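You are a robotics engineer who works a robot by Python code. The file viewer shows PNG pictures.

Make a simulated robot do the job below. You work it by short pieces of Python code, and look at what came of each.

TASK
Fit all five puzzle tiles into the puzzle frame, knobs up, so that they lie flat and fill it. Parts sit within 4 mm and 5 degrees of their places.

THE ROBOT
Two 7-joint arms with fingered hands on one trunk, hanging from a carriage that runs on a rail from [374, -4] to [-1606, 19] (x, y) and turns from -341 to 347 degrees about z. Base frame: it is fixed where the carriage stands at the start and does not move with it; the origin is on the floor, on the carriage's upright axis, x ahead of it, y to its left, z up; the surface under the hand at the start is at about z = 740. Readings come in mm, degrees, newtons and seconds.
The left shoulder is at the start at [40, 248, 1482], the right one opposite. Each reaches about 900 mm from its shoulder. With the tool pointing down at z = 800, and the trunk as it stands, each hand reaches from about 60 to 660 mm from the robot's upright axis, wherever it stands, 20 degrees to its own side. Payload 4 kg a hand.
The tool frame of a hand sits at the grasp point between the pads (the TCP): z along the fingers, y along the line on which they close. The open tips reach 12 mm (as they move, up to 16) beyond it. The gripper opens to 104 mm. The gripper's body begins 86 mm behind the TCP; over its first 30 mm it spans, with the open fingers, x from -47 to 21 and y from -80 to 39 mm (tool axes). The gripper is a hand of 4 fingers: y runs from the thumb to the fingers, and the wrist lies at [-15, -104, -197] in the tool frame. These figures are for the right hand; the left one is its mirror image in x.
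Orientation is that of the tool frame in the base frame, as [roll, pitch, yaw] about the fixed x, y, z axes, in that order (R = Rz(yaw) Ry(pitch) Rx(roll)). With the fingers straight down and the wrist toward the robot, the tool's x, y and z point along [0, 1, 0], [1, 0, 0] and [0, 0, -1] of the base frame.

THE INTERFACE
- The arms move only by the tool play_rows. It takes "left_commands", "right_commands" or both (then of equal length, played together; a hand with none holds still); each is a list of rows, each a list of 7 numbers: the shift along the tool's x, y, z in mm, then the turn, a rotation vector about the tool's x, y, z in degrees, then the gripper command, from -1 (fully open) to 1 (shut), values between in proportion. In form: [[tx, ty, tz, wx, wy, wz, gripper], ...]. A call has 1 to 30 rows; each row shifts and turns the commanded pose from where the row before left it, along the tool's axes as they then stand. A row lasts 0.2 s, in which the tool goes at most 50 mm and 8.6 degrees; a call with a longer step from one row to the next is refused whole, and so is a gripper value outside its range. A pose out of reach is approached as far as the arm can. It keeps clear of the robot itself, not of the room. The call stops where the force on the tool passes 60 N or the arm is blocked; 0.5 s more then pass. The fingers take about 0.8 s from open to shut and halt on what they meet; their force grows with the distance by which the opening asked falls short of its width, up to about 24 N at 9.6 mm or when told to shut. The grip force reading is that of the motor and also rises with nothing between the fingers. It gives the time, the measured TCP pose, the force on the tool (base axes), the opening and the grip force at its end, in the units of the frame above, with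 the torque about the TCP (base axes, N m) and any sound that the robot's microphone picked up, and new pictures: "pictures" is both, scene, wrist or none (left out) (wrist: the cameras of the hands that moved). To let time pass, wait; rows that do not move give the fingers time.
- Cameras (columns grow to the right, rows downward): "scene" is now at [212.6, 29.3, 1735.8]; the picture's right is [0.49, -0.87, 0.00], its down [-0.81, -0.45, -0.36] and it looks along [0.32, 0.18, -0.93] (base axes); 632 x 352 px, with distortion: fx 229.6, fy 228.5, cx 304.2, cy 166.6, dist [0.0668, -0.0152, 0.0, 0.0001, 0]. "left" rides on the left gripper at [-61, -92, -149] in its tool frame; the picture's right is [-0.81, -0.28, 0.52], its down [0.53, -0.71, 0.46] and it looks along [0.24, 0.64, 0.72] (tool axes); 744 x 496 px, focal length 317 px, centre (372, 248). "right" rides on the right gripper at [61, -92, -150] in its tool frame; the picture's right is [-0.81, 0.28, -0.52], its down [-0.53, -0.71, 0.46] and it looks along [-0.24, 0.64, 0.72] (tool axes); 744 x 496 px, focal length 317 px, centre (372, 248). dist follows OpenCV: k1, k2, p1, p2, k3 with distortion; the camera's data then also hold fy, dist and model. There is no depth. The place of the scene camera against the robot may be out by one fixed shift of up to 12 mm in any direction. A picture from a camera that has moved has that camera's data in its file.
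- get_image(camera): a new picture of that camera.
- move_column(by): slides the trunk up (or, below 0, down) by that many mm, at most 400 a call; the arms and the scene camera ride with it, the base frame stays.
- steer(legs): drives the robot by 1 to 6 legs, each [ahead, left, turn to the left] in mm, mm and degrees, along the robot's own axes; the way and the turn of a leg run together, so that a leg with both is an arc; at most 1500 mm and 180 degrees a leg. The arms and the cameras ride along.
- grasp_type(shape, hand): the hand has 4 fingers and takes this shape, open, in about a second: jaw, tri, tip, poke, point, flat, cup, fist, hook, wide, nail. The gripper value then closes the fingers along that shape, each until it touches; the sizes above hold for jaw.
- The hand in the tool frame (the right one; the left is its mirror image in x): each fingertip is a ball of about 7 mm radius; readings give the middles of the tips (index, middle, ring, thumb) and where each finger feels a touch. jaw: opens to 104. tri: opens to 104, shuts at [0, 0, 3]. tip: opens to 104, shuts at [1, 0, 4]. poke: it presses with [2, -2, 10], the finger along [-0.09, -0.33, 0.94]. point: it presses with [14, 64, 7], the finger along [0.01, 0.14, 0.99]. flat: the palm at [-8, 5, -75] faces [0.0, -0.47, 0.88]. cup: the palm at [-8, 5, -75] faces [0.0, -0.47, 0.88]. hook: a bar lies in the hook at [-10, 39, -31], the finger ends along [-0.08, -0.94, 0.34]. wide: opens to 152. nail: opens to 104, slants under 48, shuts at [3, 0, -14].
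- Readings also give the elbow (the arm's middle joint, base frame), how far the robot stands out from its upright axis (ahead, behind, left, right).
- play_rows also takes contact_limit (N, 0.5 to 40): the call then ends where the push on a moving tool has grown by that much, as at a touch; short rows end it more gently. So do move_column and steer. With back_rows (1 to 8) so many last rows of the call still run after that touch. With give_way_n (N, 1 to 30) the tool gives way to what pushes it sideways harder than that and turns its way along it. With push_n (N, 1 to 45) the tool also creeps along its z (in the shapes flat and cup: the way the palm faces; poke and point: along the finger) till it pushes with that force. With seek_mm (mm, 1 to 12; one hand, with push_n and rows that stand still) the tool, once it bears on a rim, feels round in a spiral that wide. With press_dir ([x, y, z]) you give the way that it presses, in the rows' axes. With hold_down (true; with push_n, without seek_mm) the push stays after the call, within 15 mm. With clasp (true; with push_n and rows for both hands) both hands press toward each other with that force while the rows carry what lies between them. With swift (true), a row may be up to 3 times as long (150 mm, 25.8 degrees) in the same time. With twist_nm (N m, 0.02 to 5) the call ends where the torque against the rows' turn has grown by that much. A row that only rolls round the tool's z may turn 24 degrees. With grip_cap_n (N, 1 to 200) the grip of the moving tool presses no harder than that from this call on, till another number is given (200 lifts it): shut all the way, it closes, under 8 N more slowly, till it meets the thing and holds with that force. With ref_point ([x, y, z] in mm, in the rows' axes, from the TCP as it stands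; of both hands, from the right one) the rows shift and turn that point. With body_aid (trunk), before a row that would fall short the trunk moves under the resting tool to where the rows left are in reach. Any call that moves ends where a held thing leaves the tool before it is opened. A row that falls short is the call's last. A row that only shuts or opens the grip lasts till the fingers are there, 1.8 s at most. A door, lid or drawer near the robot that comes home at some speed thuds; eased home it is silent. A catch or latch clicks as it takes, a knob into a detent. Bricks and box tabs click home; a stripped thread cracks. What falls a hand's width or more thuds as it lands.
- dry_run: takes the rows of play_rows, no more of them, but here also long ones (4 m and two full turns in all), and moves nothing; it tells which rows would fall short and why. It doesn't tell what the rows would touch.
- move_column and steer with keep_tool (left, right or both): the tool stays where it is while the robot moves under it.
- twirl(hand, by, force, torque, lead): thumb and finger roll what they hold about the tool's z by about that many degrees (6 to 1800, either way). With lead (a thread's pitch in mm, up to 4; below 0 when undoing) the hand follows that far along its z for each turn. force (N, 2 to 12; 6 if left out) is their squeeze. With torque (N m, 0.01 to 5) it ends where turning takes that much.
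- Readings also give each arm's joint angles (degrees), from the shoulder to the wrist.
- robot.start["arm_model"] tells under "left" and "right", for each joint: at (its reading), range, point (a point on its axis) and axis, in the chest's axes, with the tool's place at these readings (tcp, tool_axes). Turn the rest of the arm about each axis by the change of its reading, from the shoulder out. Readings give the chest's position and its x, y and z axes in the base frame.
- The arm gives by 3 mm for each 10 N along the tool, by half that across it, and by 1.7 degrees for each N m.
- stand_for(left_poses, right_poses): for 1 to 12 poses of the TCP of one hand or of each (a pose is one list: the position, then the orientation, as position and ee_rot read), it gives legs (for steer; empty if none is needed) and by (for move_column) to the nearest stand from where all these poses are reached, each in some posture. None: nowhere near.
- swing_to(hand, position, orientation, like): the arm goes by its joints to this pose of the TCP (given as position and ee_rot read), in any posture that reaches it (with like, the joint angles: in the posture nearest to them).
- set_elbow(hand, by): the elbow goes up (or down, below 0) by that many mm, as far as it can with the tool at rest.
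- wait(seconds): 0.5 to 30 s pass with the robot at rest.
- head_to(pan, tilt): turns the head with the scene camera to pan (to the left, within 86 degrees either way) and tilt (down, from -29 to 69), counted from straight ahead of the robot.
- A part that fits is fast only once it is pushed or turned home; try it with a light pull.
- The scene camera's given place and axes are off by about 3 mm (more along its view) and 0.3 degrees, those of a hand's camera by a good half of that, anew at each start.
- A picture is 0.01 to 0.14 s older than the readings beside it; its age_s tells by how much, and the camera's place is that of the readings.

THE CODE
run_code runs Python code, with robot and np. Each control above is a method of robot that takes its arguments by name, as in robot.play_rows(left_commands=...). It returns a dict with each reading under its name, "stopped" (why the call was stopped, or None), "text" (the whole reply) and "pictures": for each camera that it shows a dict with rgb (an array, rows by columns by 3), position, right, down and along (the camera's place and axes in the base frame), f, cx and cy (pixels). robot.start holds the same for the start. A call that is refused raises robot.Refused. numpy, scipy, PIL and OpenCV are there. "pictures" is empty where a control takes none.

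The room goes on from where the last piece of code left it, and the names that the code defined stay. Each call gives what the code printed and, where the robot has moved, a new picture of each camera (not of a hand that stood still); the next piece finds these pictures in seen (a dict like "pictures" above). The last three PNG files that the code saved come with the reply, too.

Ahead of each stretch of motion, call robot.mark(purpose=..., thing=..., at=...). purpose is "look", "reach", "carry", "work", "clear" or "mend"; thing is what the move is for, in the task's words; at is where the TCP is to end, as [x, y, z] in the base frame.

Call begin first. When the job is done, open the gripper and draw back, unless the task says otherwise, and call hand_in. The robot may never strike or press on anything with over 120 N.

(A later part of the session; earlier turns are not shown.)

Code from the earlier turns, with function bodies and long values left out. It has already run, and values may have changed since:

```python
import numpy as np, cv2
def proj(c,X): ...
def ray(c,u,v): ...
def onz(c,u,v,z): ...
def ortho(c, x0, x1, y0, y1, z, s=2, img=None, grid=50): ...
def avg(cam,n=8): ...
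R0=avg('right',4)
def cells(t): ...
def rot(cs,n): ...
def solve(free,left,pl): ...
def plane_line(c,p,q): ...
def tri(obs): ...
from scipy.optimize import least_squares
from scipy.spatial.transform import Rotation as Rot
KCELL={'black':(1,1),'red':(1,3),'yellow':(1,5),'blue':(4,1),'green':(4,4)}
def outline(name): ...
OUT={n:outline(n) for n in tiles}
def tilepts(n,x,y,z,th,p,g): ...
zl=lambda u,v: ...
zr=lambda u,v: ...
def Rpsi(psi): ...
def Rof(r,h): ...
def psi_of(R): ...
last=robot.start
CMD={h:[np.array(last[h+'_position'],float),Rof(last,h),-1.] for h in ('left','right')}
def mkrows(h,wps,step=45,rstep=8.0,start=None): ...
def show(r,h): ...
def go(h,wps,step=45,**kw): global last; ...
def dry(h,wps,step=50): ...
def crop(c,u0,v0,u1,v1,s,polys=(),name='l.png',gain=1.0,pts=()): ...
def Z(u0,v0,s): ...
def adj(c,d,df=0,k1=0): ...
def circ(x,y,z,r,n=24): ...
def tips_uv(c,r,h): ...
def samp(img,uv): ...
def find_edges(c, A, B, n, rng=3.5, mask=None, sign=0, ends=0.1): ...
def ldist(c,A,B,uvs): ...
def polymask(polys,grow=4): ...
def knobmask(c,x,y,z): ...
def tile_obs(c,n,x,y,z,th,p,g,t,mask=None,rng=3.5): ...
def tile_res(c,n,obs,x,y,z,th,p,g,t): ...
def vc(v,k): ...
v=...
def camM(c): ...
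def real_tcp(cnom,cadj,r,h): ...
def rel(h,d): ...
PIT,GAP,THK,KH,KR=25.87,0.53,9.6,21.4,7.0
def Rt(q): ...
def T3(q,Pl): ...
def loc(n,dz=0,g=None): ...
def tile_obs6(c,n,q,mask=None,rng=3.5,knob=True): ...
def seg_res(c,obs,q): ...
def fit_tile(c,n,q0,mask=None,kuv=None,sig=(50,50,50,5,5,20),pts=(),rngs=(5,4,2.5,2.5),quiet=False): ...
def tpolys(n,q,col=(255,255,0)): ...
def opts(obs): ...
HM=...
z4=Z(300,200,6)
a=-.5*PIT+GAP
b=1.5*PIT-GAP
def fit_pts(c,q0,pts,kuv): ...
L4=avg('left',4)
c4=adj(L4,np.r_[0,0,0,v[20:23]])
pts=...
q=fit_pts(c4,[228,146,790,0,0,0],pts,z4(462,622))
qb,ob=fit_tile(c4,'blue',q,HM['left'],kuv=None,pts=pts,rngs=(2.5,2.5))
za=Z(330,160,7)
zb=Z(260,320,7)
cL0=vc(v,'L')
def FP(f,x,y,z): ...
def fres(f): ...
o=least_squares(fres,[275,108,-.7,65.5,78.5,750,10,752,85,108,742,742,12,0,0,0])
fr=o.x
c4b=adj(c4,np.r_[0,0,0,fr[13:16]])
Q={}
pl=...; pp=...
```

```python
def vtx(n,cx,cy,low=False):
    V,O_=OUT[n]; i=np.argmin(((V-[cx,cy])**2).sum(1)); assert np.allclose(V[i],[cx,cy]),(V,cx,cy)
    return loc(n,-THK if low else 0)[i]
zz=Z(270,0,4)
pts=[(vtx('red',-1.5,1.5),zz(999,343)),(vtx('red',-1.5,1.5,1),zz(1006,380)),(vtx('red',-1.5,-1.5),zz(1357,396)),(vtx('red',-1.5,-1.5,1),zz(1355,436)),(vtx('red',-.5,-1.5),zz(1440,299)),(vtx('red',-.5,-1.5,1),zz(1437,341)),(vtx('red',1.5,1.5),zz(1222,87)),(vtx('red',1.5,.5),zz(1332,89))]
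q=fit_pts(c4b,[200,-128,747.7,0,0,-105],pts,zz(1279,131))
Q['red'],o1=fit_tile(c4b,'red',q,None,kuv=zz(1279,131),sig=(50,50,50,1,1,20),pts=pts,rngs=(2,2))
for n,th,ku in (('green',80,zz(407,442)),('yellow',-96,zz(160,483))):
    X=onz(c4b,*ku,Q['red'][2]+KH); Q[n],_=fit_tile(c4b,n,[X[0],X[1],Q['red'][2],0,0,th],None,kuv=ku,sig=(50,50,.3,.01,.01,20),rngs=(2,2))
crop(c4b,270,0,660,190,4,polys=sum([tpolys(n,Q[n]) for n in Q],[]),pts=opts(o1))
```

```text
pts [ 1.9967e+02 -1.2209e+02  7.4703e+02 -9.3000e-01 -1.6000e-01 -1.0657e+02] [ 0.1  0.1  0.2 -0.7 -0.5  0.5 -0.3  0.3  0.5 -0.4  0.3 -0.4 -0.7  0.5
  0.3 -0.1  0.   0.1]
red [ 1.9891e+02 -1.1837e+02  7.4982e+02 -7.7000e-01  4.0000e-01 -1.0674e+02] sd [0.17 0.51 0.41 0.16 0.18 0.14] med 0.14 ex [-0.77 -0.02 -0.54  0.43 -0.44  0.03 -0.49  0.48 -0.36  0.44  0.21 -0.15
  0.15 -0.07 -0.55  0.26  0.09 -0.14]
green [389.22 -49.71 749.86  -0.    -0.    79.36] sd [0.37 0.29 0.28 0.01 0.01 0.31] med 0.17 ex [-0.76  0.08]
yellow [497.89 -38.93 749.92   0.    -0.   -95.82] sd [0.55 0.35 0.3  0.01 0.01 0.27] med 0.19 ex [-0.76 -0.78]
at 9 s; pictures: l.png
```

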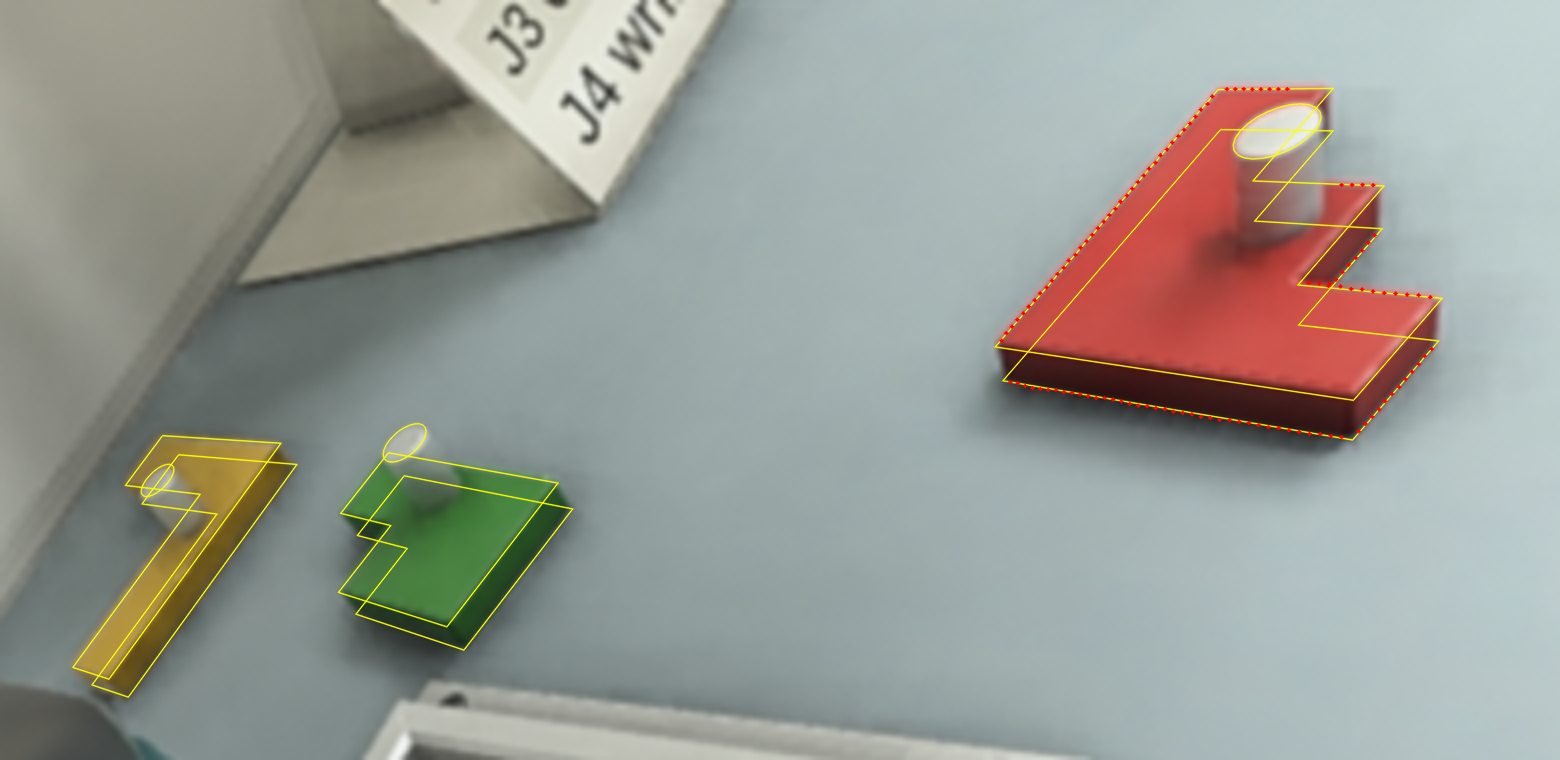

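```python
r=go('left',[(rel('left',(-1.0,4,-11)),-24.5,1,6)])
r=go('left',[(rel('left',(0,0,-21)),-24.5,1,3.5)],contact_limit=4)
L5=avg('left',4); L5['r']=r
crop(L5,280,190,520,440,5,gain=1.1)
```

```text
left t 9.8 stop None pos [225.2, 150.4, 796.1] rot [-179.7, 0.1, 65.4] F [0.0, 0.3, -2.0] w 2.4 gf 14.0 
  elbow [-119.0, 323.8, 1205.1] out [517.0, 198.0, 393.0, 485.0] chest [0.4, -1.2, 1482.1] q [-35.0, 15.1, -19.6, 95.6, 1.1, -21.1, -0.7] 
  tips [[-9.9, 12.9, 4.9], [8.8, 2.0, 1.7], [25.1, -5.0, -66.0], [1.8, -7.4, 2.5]] {'left_touch': [[-7.0, 9.6, 5.0], [3.8, 4.7, 1.4], None, [-0.6, -1.2, 3.3]]}
left t 11.6 stop stopped in row 6 (left hand): the force on the tool changed by as much as was asked; the commanded pose now lies on the row's line, as far along as the tool got pos [228.1, 149.5, 780.1] rot [-179.8, 0.0, 65.4] F [0.4, 1.1, -0.1] w 3.2 gf 14.2 
  elbow [-111.9, 315.7, 1200.6] out [517.0, 191.0, 388.0, 485.0] chest [0.4, -1.3, 1482.0] q [-33.1, 14.2, -20.1, 91.5, 1.0, -18.9, -0.9] 
  tips [[-12.0, 11.6, 3.8], [9.0, 5.3, 2.6], [25.1, -5.0, -66.0], [-0.7, -7.5, 1.6]] {'left_touch': [[-8.2, 8.4, 3.7], [3.1, 3.8, 2.5], None, [-2.6, -2.1, 2.5]]}
at 12 s; pictures: scene, left, l.png
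```

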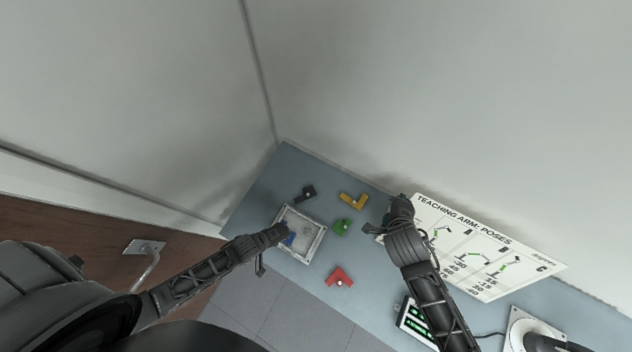

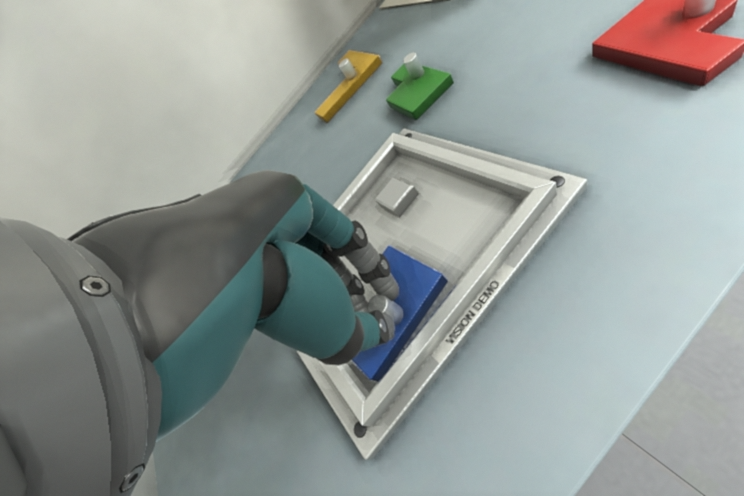

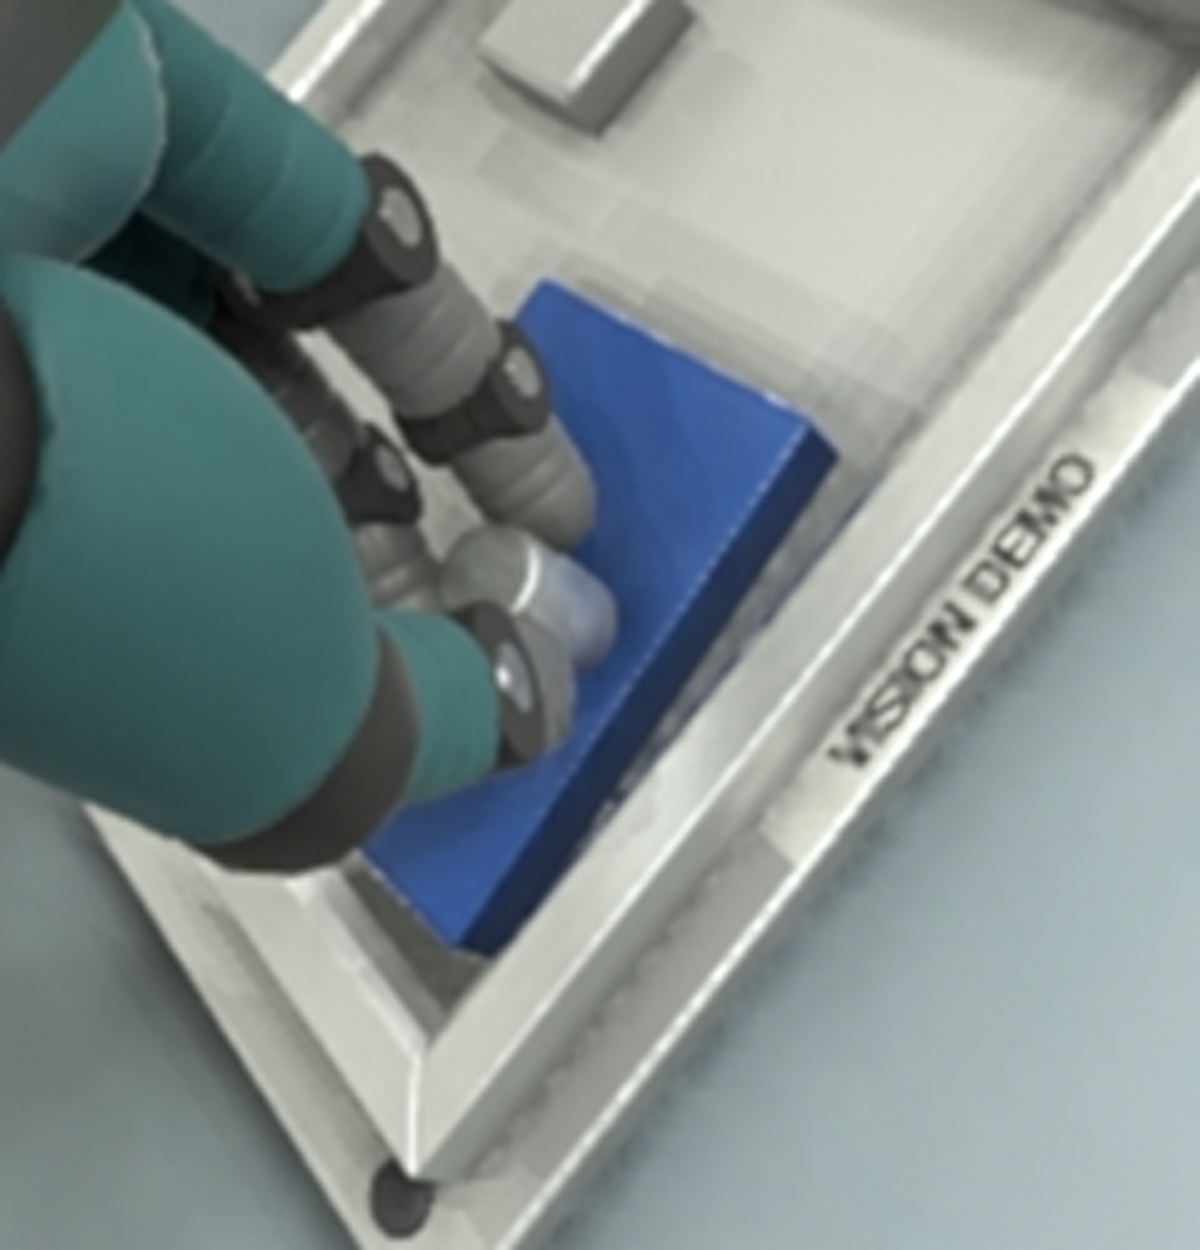

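```python
FM=dict(hx=65.07,hy=78.25,zi=10.5,w=9.73,zt=12.4,px=82.88,py=103.4)
def fsegs(c,q,FM):
    # frame segments in frame coordinates (origin: centre of the floor); returns (A,B,sign,key)
    cl=Rt(q).T@(c['position']-q[:3]); S=[]
    sq=[(1,-1),(1,1),(-1,1),(-1,-1)]
    for i in range(4):
        a_,b_=np.array(sq[i]),np.array(sq[(i+1)%4]); nr=(a_+b_)/2
        mk=lambda X,Y,z:(np.array([a_[0]*X,a_[1]*Y,z]),np.array([b_[0]*X,b_[1]*Y,z]))
        dist=cl[:2]@nr; h=abs(nr)@[FM['hx'],FM['hy']]
        S.append(mk(FM['px'],FM['py'],0)+('plate%d'%i,))
        ang=(dist-h)/(cl[2]-FM['zi'])
        if ang<0.8: S.append(mk(FM['hx'],FM['hy'],FM['zi'])+('in%d'%i,))
        if ang>0.15: S.append(mk(FM['hx']+FM['w'],FM['hy']+FM['w'],FM['zt'])+('out%d'%i,))
    return S
def frame_obs(c,q,mask,rng,FM=None,skip=()):
    FM=FM or globals()['FM']; O=[]
    for A,B,k in fsegs(c,q,FM):
        if k in skip: continue
        es=find_edges(c,T3(q,A),T3(q,B),int(np.linalg.norm(B-A)/4),rng,mask,ends=.04)
        if len(es)>2: O.append((A,B,np.array([u for _,u in es]),k))
    return O
def fit_frame(c,q0,mask,sig=(20,20,20,.5,.5,3),rngs=(5,3,2),pts=(),skip=(),quiet=False):
    q=np.array(q0,float); q0=q.copy()
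    ex=lambda q:np.array([x for P_,uv in pts for x in (proj(c,T3(q,P_))-uv)/.3])
    if len(pts): q=least_squares(lambda q:np.r_[ex(q),(q-q0)/sig],q).x
    for rng in rngs:
        O=frame_obs(c,q,mask,rng,skip=skip); ob=[o_[:3] for o_ in O]
        o=least_squares(lambda q:np.r_[seg_res(c,ob,q)/.5,ex(q),(q-q0)/sig],q,loss='soft_l1'); q=o.x
    if not quiet: print('frame',np.round(q,2),{k:(len(uv),round(float(np.median(ldist(c,T3(q,A),T3(q,B),uv))),2)) for A,B,uv,k in O},np.round(ex(q)*.3,1))
    return q,ob
def rect(X,Y,z): return np.array([[X,-Y,z],[X,Y,z],[-X,Y,z],[-X,-Y,z]],float)
def fpolys(q,col=(0,255,255)): return [(T3(q,rect(FM['px'],FM['py'],0)),col),(T3(q,rect(FM['hx'],FM['hy'],FM['zi'])),col),(T3(q,rect(FM['hx']+FM['w'],FM['hy']+FM['w'],FM['zt'])),col)]
def tmask(c,n,q): 
    T=T3(q,loc(n)); B=T3(q,loc(n,-THK)); ps=[proj(c,T),proj(c,B)]+[proj(c,np.array([T[i-1],T[i],B[i],B[i-1]])) for i in range(len(T))]
    return polymask(ps+[knobmask(c,*q[:3])],3)
def relpose(qf,q,n):
    d=Rt(qf).T@(q[:3]-qf[:3]); r_,c_=KCELL[n]; tgt=np.array([(2-r_)*PIT,(2.5-c_)*PIT,THK]); Rr=Rt(qf).T@Rt(q)
    e=Rot.from_matrix(Rr).as_euler('zxy',degrees=True); print(n,'off target (frame axes)',np.round(d-tgt,2),'yaw,tiltx,tilty',np.round(e,2)); return d-tgt,e
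c5=adj(L5,np.r_[0,0,0,v[20:23]]); z5=Z(280,190,5)
pts=[((a,-b,0),z5(808,416)),((a,-b,-THK),z5(839,456)),((a,b,0),z5(456,948)),((1.5*PIT-GAP,-b,0),z5(545,278))]
q=fit_pts(c5,[228,149,758,0,0,0],pts,z5(487,570))
qb,ob=fit_tile(c5,'blue',q,HM['left']|polymask([[z5(490,960),z5(600,800),z5(700,820),z5(500,1000)]]),kuv=z5(487,570),pts=pts,rngs=(2,2))
fp=[((-FM['px'],-FM['py'],0),(587.5,179.5)),((-FM['px'],FM['py'],0),(366,459.5)),((FM['px'],-FM['py'],0),(404,128.5))]
qf,of=fit_frame(c5,[274,114.7,747.5,0,0,-.4],HM['left']|tmask(c5,'blue',qb),rngs=(4,3,2))
relpose(qf,qb,'blue')
crop(c5,280,110,600,470,4,polys=tpolys('blue',qb)+fpolys(qf),pts=opts(ob)+opts(of))
```

```text
pts [229.39 149.59 755.54   0.85   1.88   4.84] [ 0.8  1.   0.1 -0.8  0.2 -0.3 -0.5  0.3 -0.7 -0.2]
blue [228.65 149.64 756.5    1.67   0.83   4.85] sd [0.21 0.05 0.33 0.23 0.26 0.17] med 0.1 ex [-0.06  0.01  0.76  0.77  0.21 -0.14 -0.05  0.17 -0.36  0.03]
frame [ 2.7174e+02  1.1647e+02  7.4957e+02 -5.0000e-02 -9.0000e-01 -7.9000e-01] {'plate0': (22, 1.46), 'in0': (18, -0.72), 'plate1': (21, 0.11), 'in1': (5, -0.38), 'plate2': (51, 0.11), 'in2': (28, 0.78), 'out2': (43, -0.38), 'plate3': (14, 0.89), 'in3': (32, -0.23)} []
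blue off target (frame axes) [ 8.31 -6.25 -1.97] yaw,tiltx,tilty [5.66 1.7  1.76]
at 12 s; pictures: l.png
```

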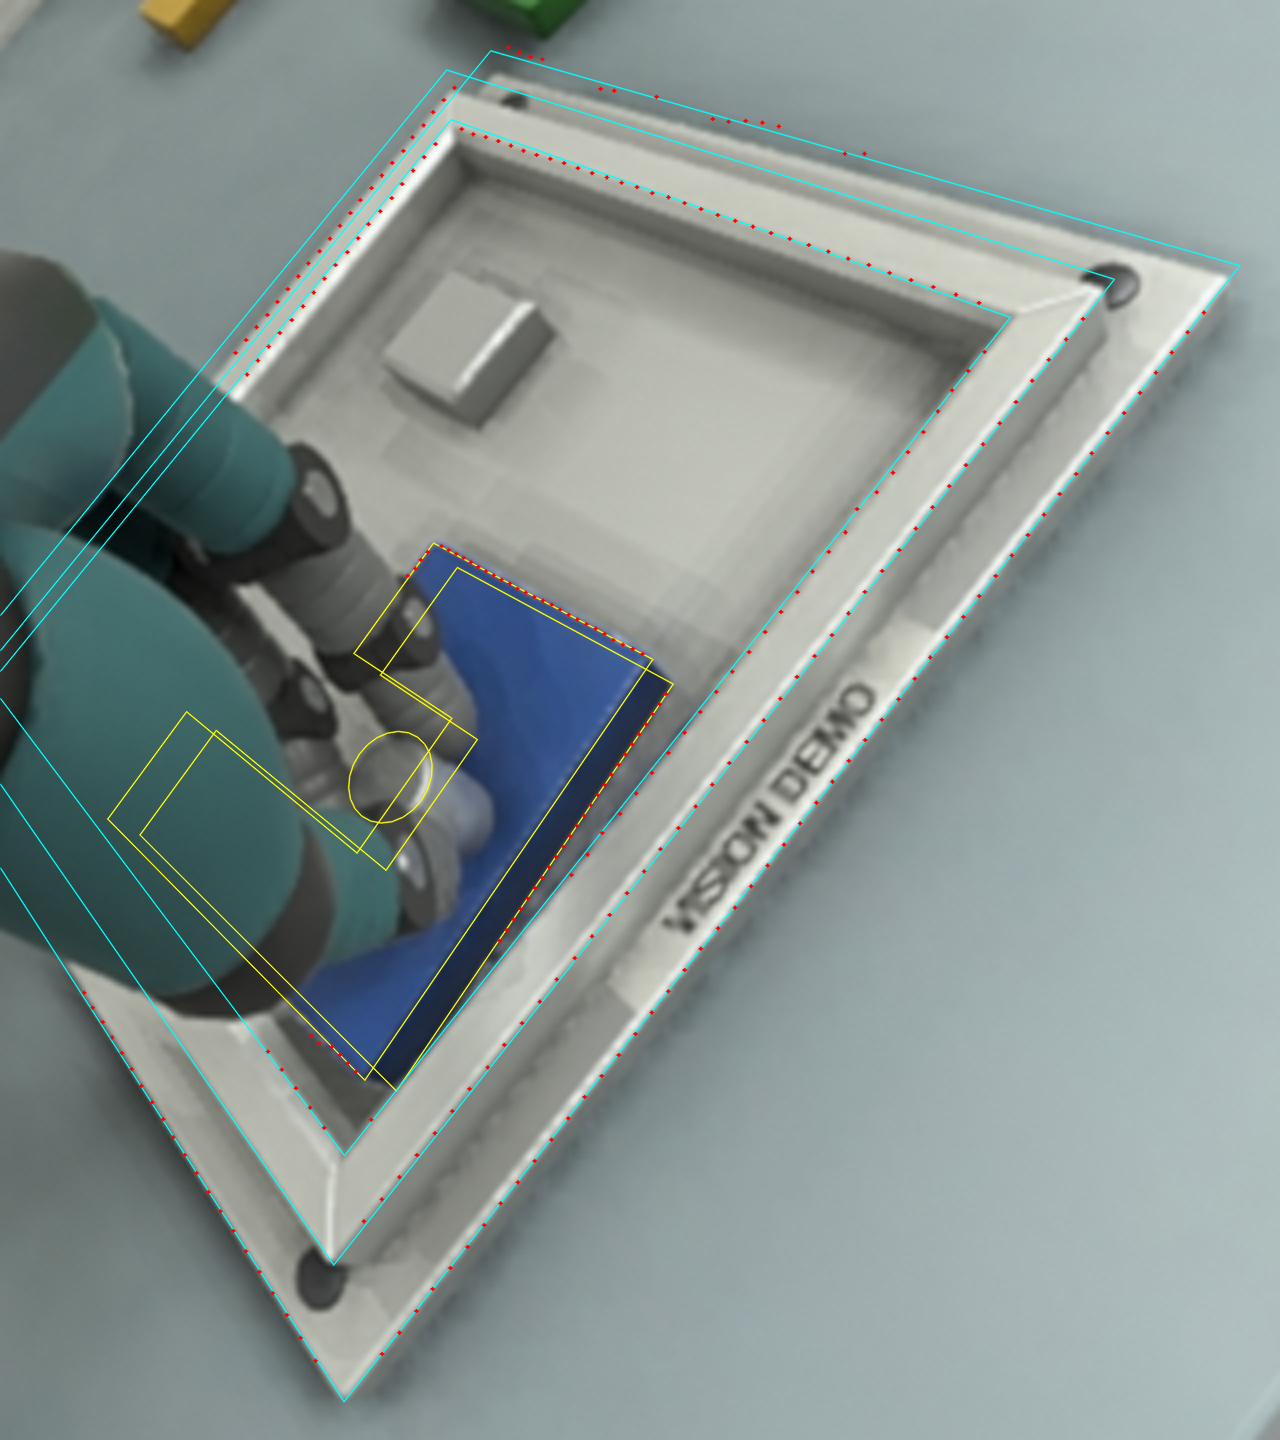

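```python
def fpt(k,sx,sy):
    if k=='p': return np.array([sx*FM['px'],sy*FM['py'],0])
    if k=='i': return np.array([sx*FM['hx'],sy*FM['hy'],FM['zi']])
    if k=='o': return np.array([sx*(FM['hx']+FM['w']),sy*(FM['hy']+FM['w']),FM['zt']])
zz=Z(280,110,4)
fp5=[(fpt('p',1,-1),zz(494,75)),(fpt('p',-1,-1),zz(1229,278)),(fpt('p',-1,1),zz(344,1401)),(fpt('i',1,-1),zz(461,150)),(fpt('i',-1,-1),zz(1003,326)),(fpt('o',1,-1),zz(452,95)),(fpt('o',-1,-1),zz(1105,288)),(fpt('o',-1,1),zz(331,1262))]
m5=HM['left']|tmask(c5,'blue',qb)
qf5,of=fit_frame(c5,[274,114.7,747.5,0,0,-.4],m5,rngs=(2,2),pts=fp5,skip=('plate0',))
qb4=np.array([227.31,145.25,785.33,4.59,10.77,-14.1]); m4=HM['left']|tmask(c4,'blue',qb4)
fp4=[(fpt('p',1,-1),za(333,72)),(fpt('p',-1,-1),za(1492,212)),(fpt('p',-1,1),zb(1068,1073)),(fpt('p',1,1),zb(88,190)),(fpt('i',1,-1),za(303,182)),(fpt('i',-1,-1),za(1211,322))]
qf4,of4=fit_frame(c4,[274,114.7,747.5,0,0,-.4],m4,rngs=(2,2),pts=fp4,skip=('plate0',))
relpose(qf5,qb,'blue')
crop(c5,280,110,600,470,4,polys=tpolys('blue',qb)+fpolys(qf5),pts=opts(ob)+opts(of))
```

```text
frame [ 2.7246e+02  1.1748e+02  7.4590e+02  4.0000e-01  4.4000e-01 -6.0000e-01] {'in0': (17, 0.22), 'plate1': (21, 0.13), 'in1': (5, -0.48), 'plate2': (51, 0.05), 'in2': (27, 0.54), 'out2': (43, -0.2), 'plate3': (41, 0.23), 'in3': (32, -0.38)} [ 0.5 -0.4  0.  -0.1 -0.4  0.5 -1.2 -2.4 -0.2  0.7  0.  -0.7 -0.3  0.6
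  0.3  0.6]
frame [ 2.7338e+02  1.1659e+02  7.4687e+02  5.9000e-01  2.8000e-01 -6.6000e-01] {'in0': (8, 0.24), 'plate1': (41, 0.05), 'in1': (11, -0.56), 'plate2': (51, 0.24), 'in2': (39, -0.25), 'out2': (43, -0.13), 'plate3': (40, 0.26), 'in3': (32, -0.51)} [ 0.3 -0.1 -0.  -0.1 -0.1  0.7  0.1  0.1  0.2 -0.6 -1.1  0.9]
blue off target (frame axes) [ 7.52 -7.03  0.44] yaw,tiltx,tilty [5.46 1.26 0.41]
at 12 s; pictures: l.png
```

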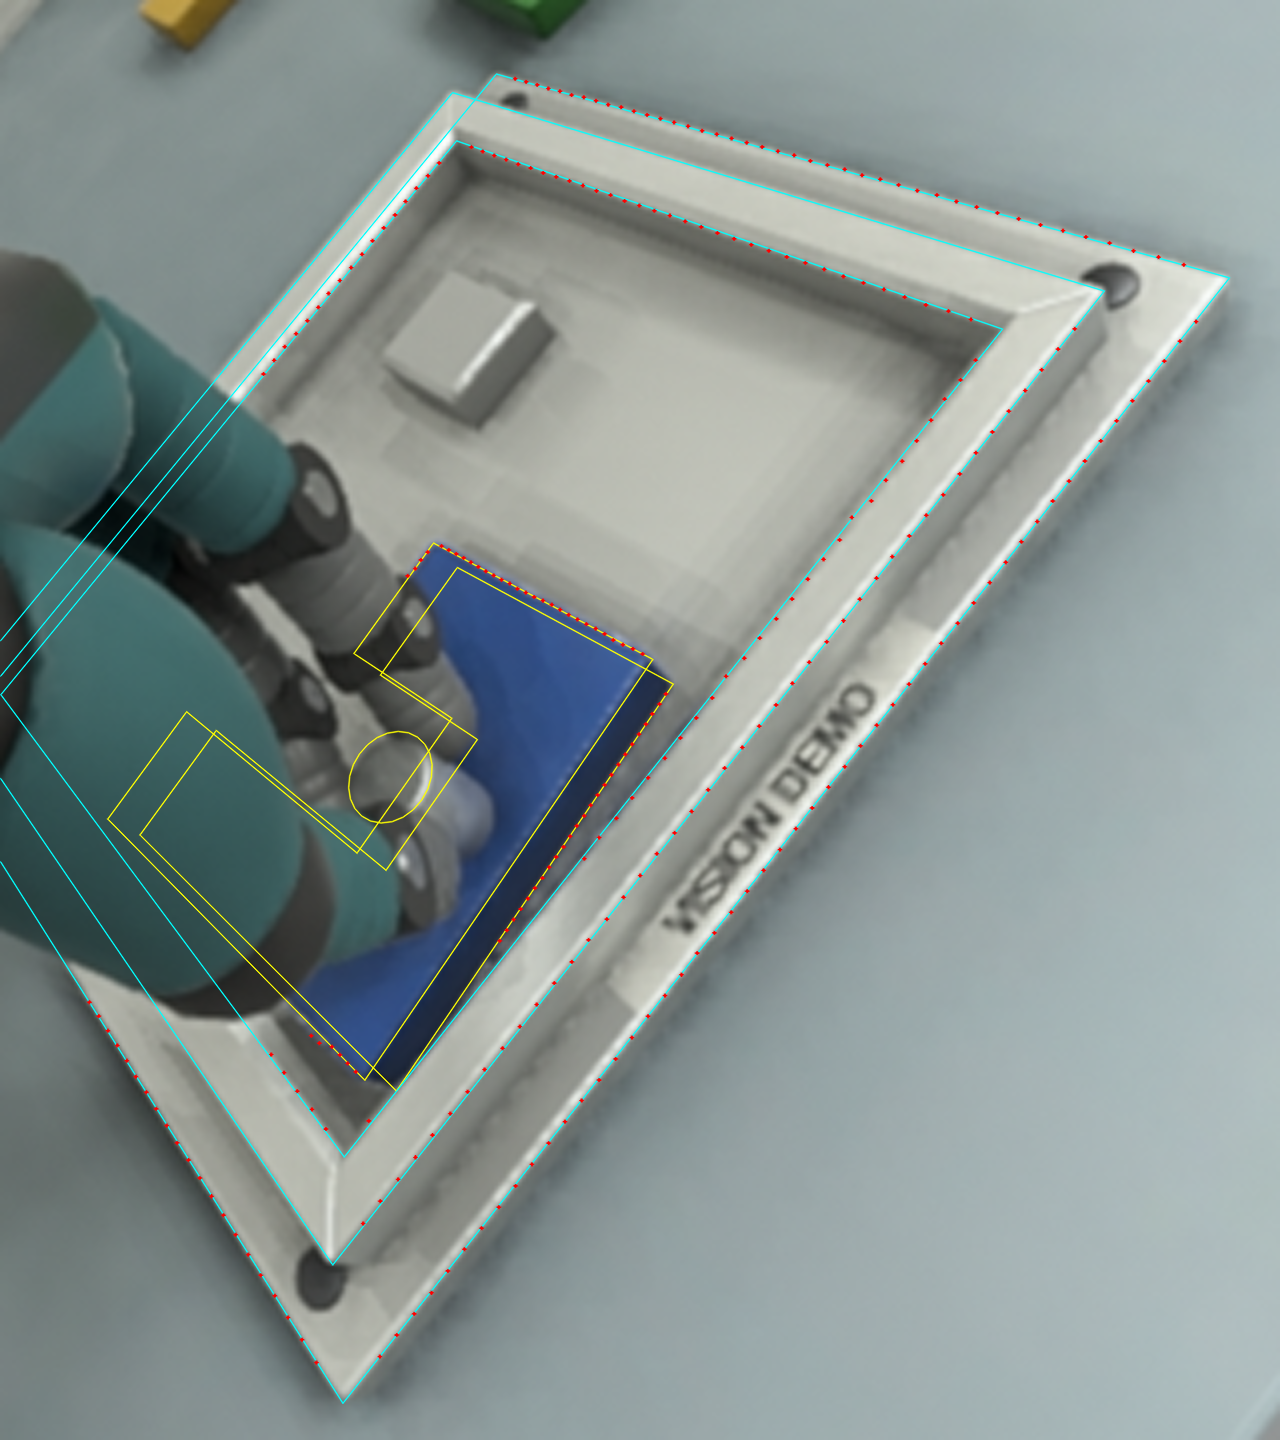

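```python
CMD['left'][1]=Rpsi(-24.5)
def go(h,wps,step=45,**kw):
    global last
    rows,end=mkrows(h,wps,step); p0=CMD[h][0].copy(); m0=np.array(last[h+'_position'],float)
    r=robot.play_rows(**{h+'_commands':rows},**kw); last=r
    if r['stopped']:
        d=end[0]-p0; L_=np.linalg.norm(d)
        if len(wps)==1 and L_>0:
            t=np.clip((np.array(r[h+'_position'])-m0)@d/L_**2,0,1); end=[p0+d*t,end[1],end[2]]
        else: end=[np.array(r[h+'_position'],float),Rof(r,h),end[2]]
    CMD[h]=end; show(r,h); return r
r=go('left',[(rel('left',(-3,2.5,0)),-30,1,2.5),(rel('left',(-8.3,7.8,0)),-30,1,2.5)],contact_limit=4)
L6=avg('left',4); L6['r']=r
crop(L6,280,110,600,470,4)
```

```text
left t 13.1 stop None pos [221.4, 156.8, 779.4] rot [180.0, 0.2, 59.8] F [3.0, -1.3, -0.7] w 3.0 gf 13.8 
  elbow [-96.8, 356.3, 1204.6] out [517.0, 179.0, 430.0, 486.0] chest [0.7, -1.5, 1482.1] q [-31.5, 21.3, -24.9, 91.7, 6.0, -17.5, -1.9] 
  tips [[-10.7, 13.1, 5.0], [8.9, 6.0, 2.7], [24.8, -3.7, -66.0], [-1.2, -7.6, 1.6]] {'left_touch': [[-8.1, 9.1, 5.8], [3.7, 5.3, 3.6], None, [-1.6, -3.0, 1.9]]}
at 13 s; pictures: scene, left, l.png
```

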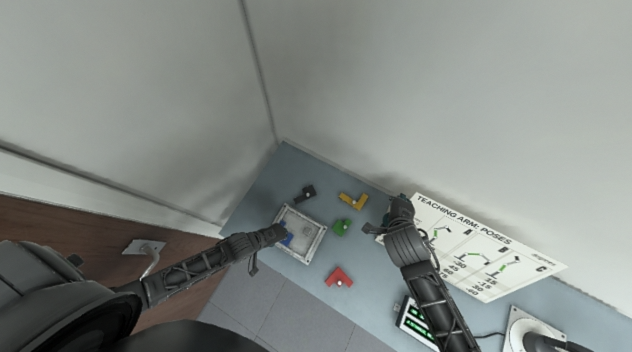

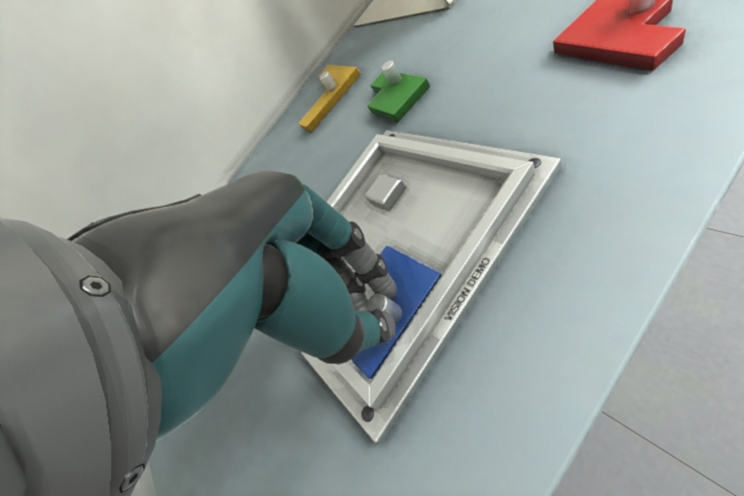

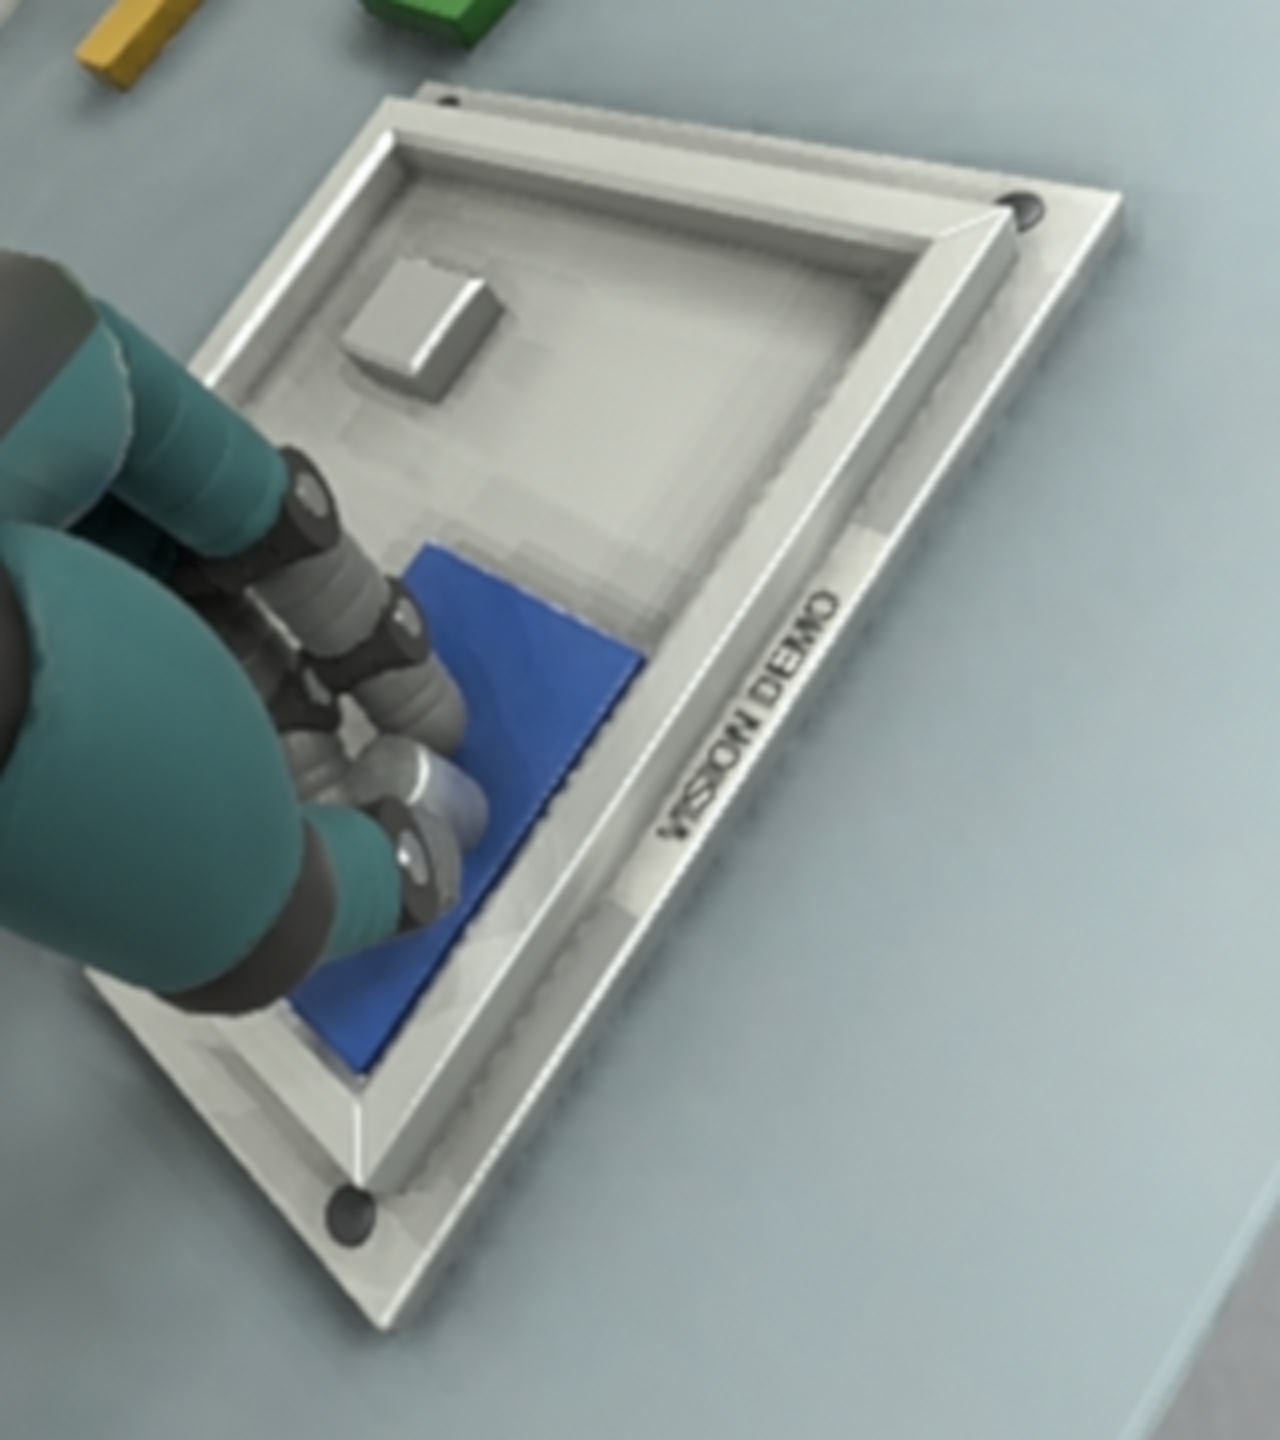

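```python
robot.mark(purpose='clear',thing='blue puzzle tile',at=[232,154,815])
r=go('left',[(rel('left',(0.5,-0.3,0)),-30,0.7),(rel('left',(0.5,-0.3,0)),-30,0.4),(rel('left',(2,-1,15)),-29,0.3,15),(rel('left',(25,-3,42)),-24,0.0,30)])
L7=avg('left',4); L7['r']=r
robot.mark(purpose='reach',thing='black puzzle tile',at=[431,146,761])
r=robot.grasp_type(shape='tip',hand='left'); last=r; CMD['left'][2]=-1; show(r,'left')
dry('left',[((431,146,800),-24),((431,146,760),-24),((431,146,800),-24),((299,155,800),12),((299,155,768),12)])
crop(L7,280,110,600,470,4)
```

```text
left t 15.6 stop None pos [243.8, 156.8, 820.3] rot [180.0, 0.3, 66.2] F [0.6, 0.2, -0.5] w 50.2 gf 0.0 
  elbow [-118.0, 331.5, 1209.5] out [517.0, 197.0, 404.0, 485.0] chest [0.5, -1.1, 1482.1] q [-35.3, 17.0, -19.1, 100.7, 2.2, -25.1, 0.5] 
  tips [[-9.0, 33.3, 5.1], [8.5, 33.2, 4.0], [24.5, -7.3, -56.5], [0.0, -32.9, 2.7]] {}
left t 16.5 stop None pos [241.7, 156.3, 821.9] rot [180.0, 0.2, 66.2] F [-0.6, -0.2, 0.6] w 95.7 gf 0.1 
  elbow [-118.0, 331.5, 1209.5] out [517.0, 197.0, 404.0, 485.0] chest [0.4, -1.3, 1482.1] q [-35.3, 16.9, -19.1, 100.6, 2.1, -25.0, 0.4] 
  tips [[-1.3, 55.5, 3.4], [9.9, -4.5, -42.0], [24.5, -7.3, -56.5], [0.0, -59.2, 1.3]] {}
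12 every row is in reach
left fingertips at the last pose, as now bent (base frame): [[352.0, 166.0, 764.0], [292.0, 164.0, 812.0], [286.0, 179.0, 823.0], [240.0, 144.0, 767.0]]
at 17 s; pictures: scene, left, l.png
```

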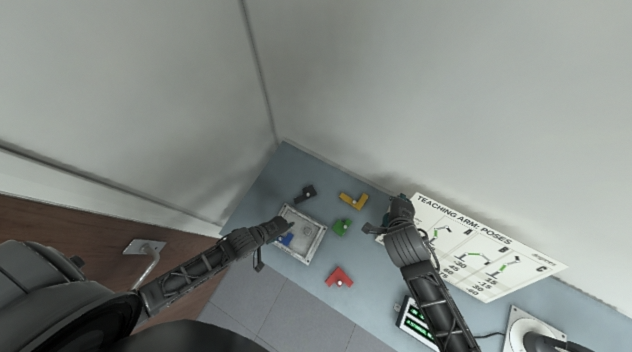

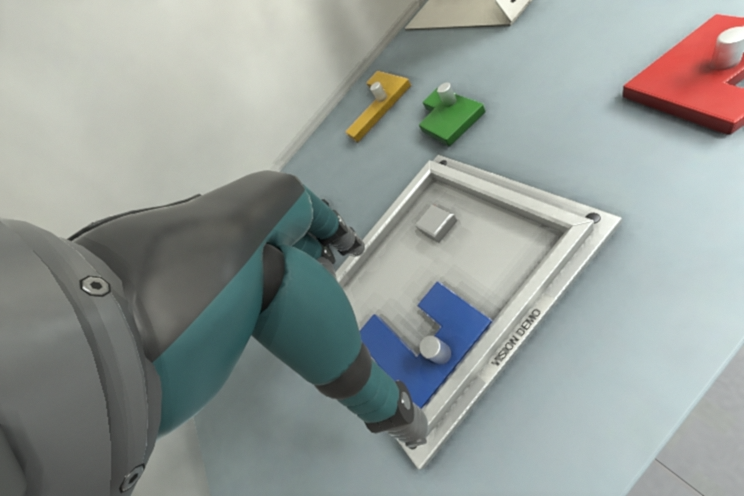

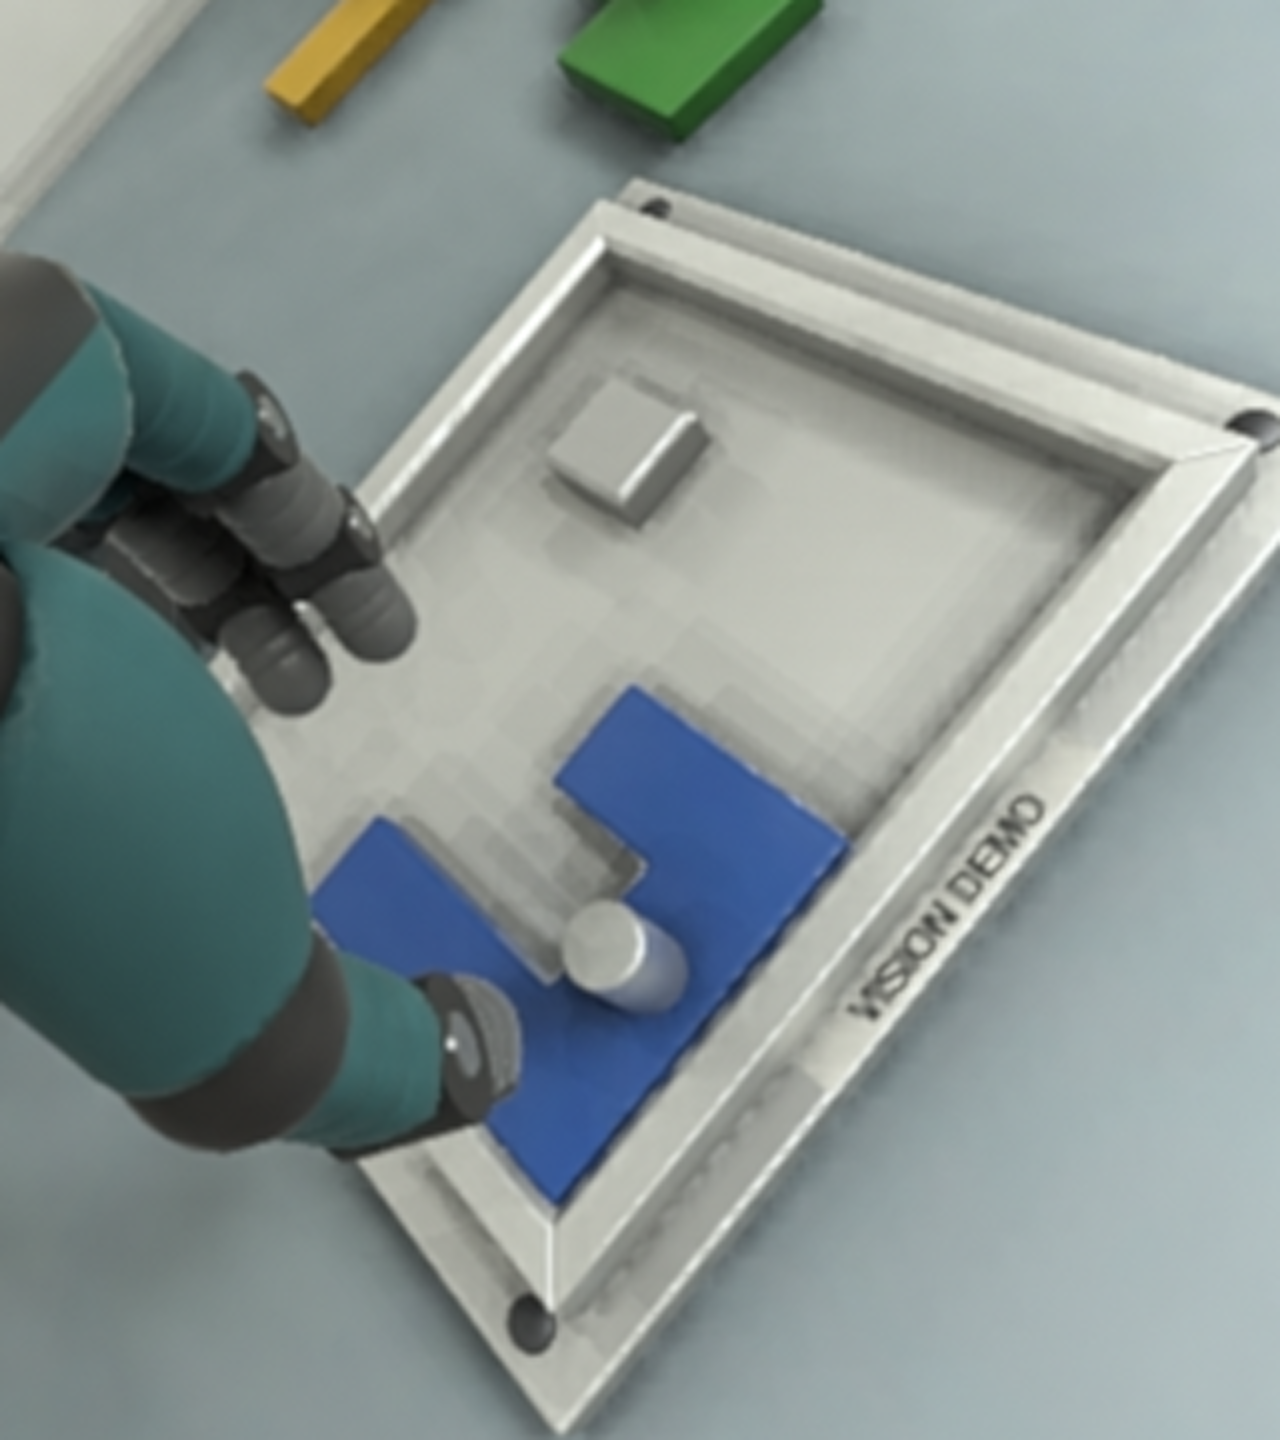

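```python
L8=avg('left',4); L8['r']=r
HO={'left':polymask([[(0,150),(300,165),(330,195),(365,235),(368,258),(340,280),(362,335),(375,360),(410,382),(430,420),(428,448),(395,450),(255,340),(150,496),(0,496)]],3)}
fp8=[(fpt('p',1,-1),(440,155)),(fpt('p',-1,-1),(622,218)),(fpt('p',-1,1),(418,469))]
qb8=np.array([221,156,755.5,0,0,-.6])
qf8,of=fit_frame(L8,[274,116,746.5,0,0,-.6],HO['left'],rngs=(2.5,2),pts=fp8,skip=('plate0','in2'))
def seat(qf,n,d=(0,0,0),dth=0):
    r_,c_=KCELL[n]; return np.r_[T3(qf,np.array([(2-r_)*PIT,(2.5-c_)*PIT,THK])+d),qf[3],qf[4],qf[5]+dth]
def rimmask(c,qf):
    m=polymask([proj(c,T3(qf,rect(FM['hx'],FM['hy'],FM['zi'])))],0); return 1-cv2.erode(m,np.ones((7,7),np.uint8))
qb8,ob=fit_tile(L8,'blue',seat(qf8,'blue'),HO['left']|rimmask(L8,qf8),sig=(5,5,.1,.01,.01,3),rngs=(3,2))
relpose(qf8,qb8,'blue')
crop(L8,330,140,640,480,4,polys=tpolys('blue',qb8)+fpolys(qf8),pts=opts(ob)+opts(of),name='r.png')
r=go('left',[((380,148,815),-24,-0.1),((431,146,790),-24,0.3,30)])
L9=avg('left',4); L9['r']=r
crop(L9,280,180,600,440,4,gain=1.3)
print(tips_uv(L9,r,'left'))
```

```text
frame [ 2.7246e+02  1.1723e+02  7.4771e+02 -4.0000e-01  2.7000e-01 -9.4000e-01] {'in0': (22, 0.14), 'plate2': (51, 0.13), 'out2': (40, -0.11), 'plate3': (41, 0.12), 'in3': (32, -0.11)} [-1.8 -0.4  0.2 -0.2  0.   2.7]
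blue [ 2.2149e+02  1.5694e+02  7.5729e+02 -4.0000e-01  2.7000e-01 -5.8000e-01] sd [0.14 0.09 0.1  0.01 0.01 0.17] med 0.22 ex []
blue off target (frame axes) [ 0.09 -0.    0.02] yaw,tiltx,tilty [ 0.36  0.   -0.  ]
left t 23.0 stop None pos [429.2, 147.4, 789.3] rot [-179.8, 0.2, 66.1] F [0.0, -0.1, 0.6] w 40.1 gf 4.7 
  elbow [52.8, 313.4, 1163.1] out [517.0, 94.0, 387.0, 485.0] chest [0.3, -1.2, 1482.1] q [-2.3, 13.8, -26.2, 72.8, 15.3, -28.1, -3.9] 
  tips [[-0.3, 25.3, 5.0], [9.8, -4.4, -48.3], [24.5, -7.3, -56.5], [0.0, -27.2, 3.0]] {}
[array([370.78006634, 276.24602967]), array([311.34817736, 291.44112855]), array([275.85928618, 306.27537532]), array([395.2992603 , 350.98794973])]
at 23 s; pictures: scene, left, r.png, l.png
```

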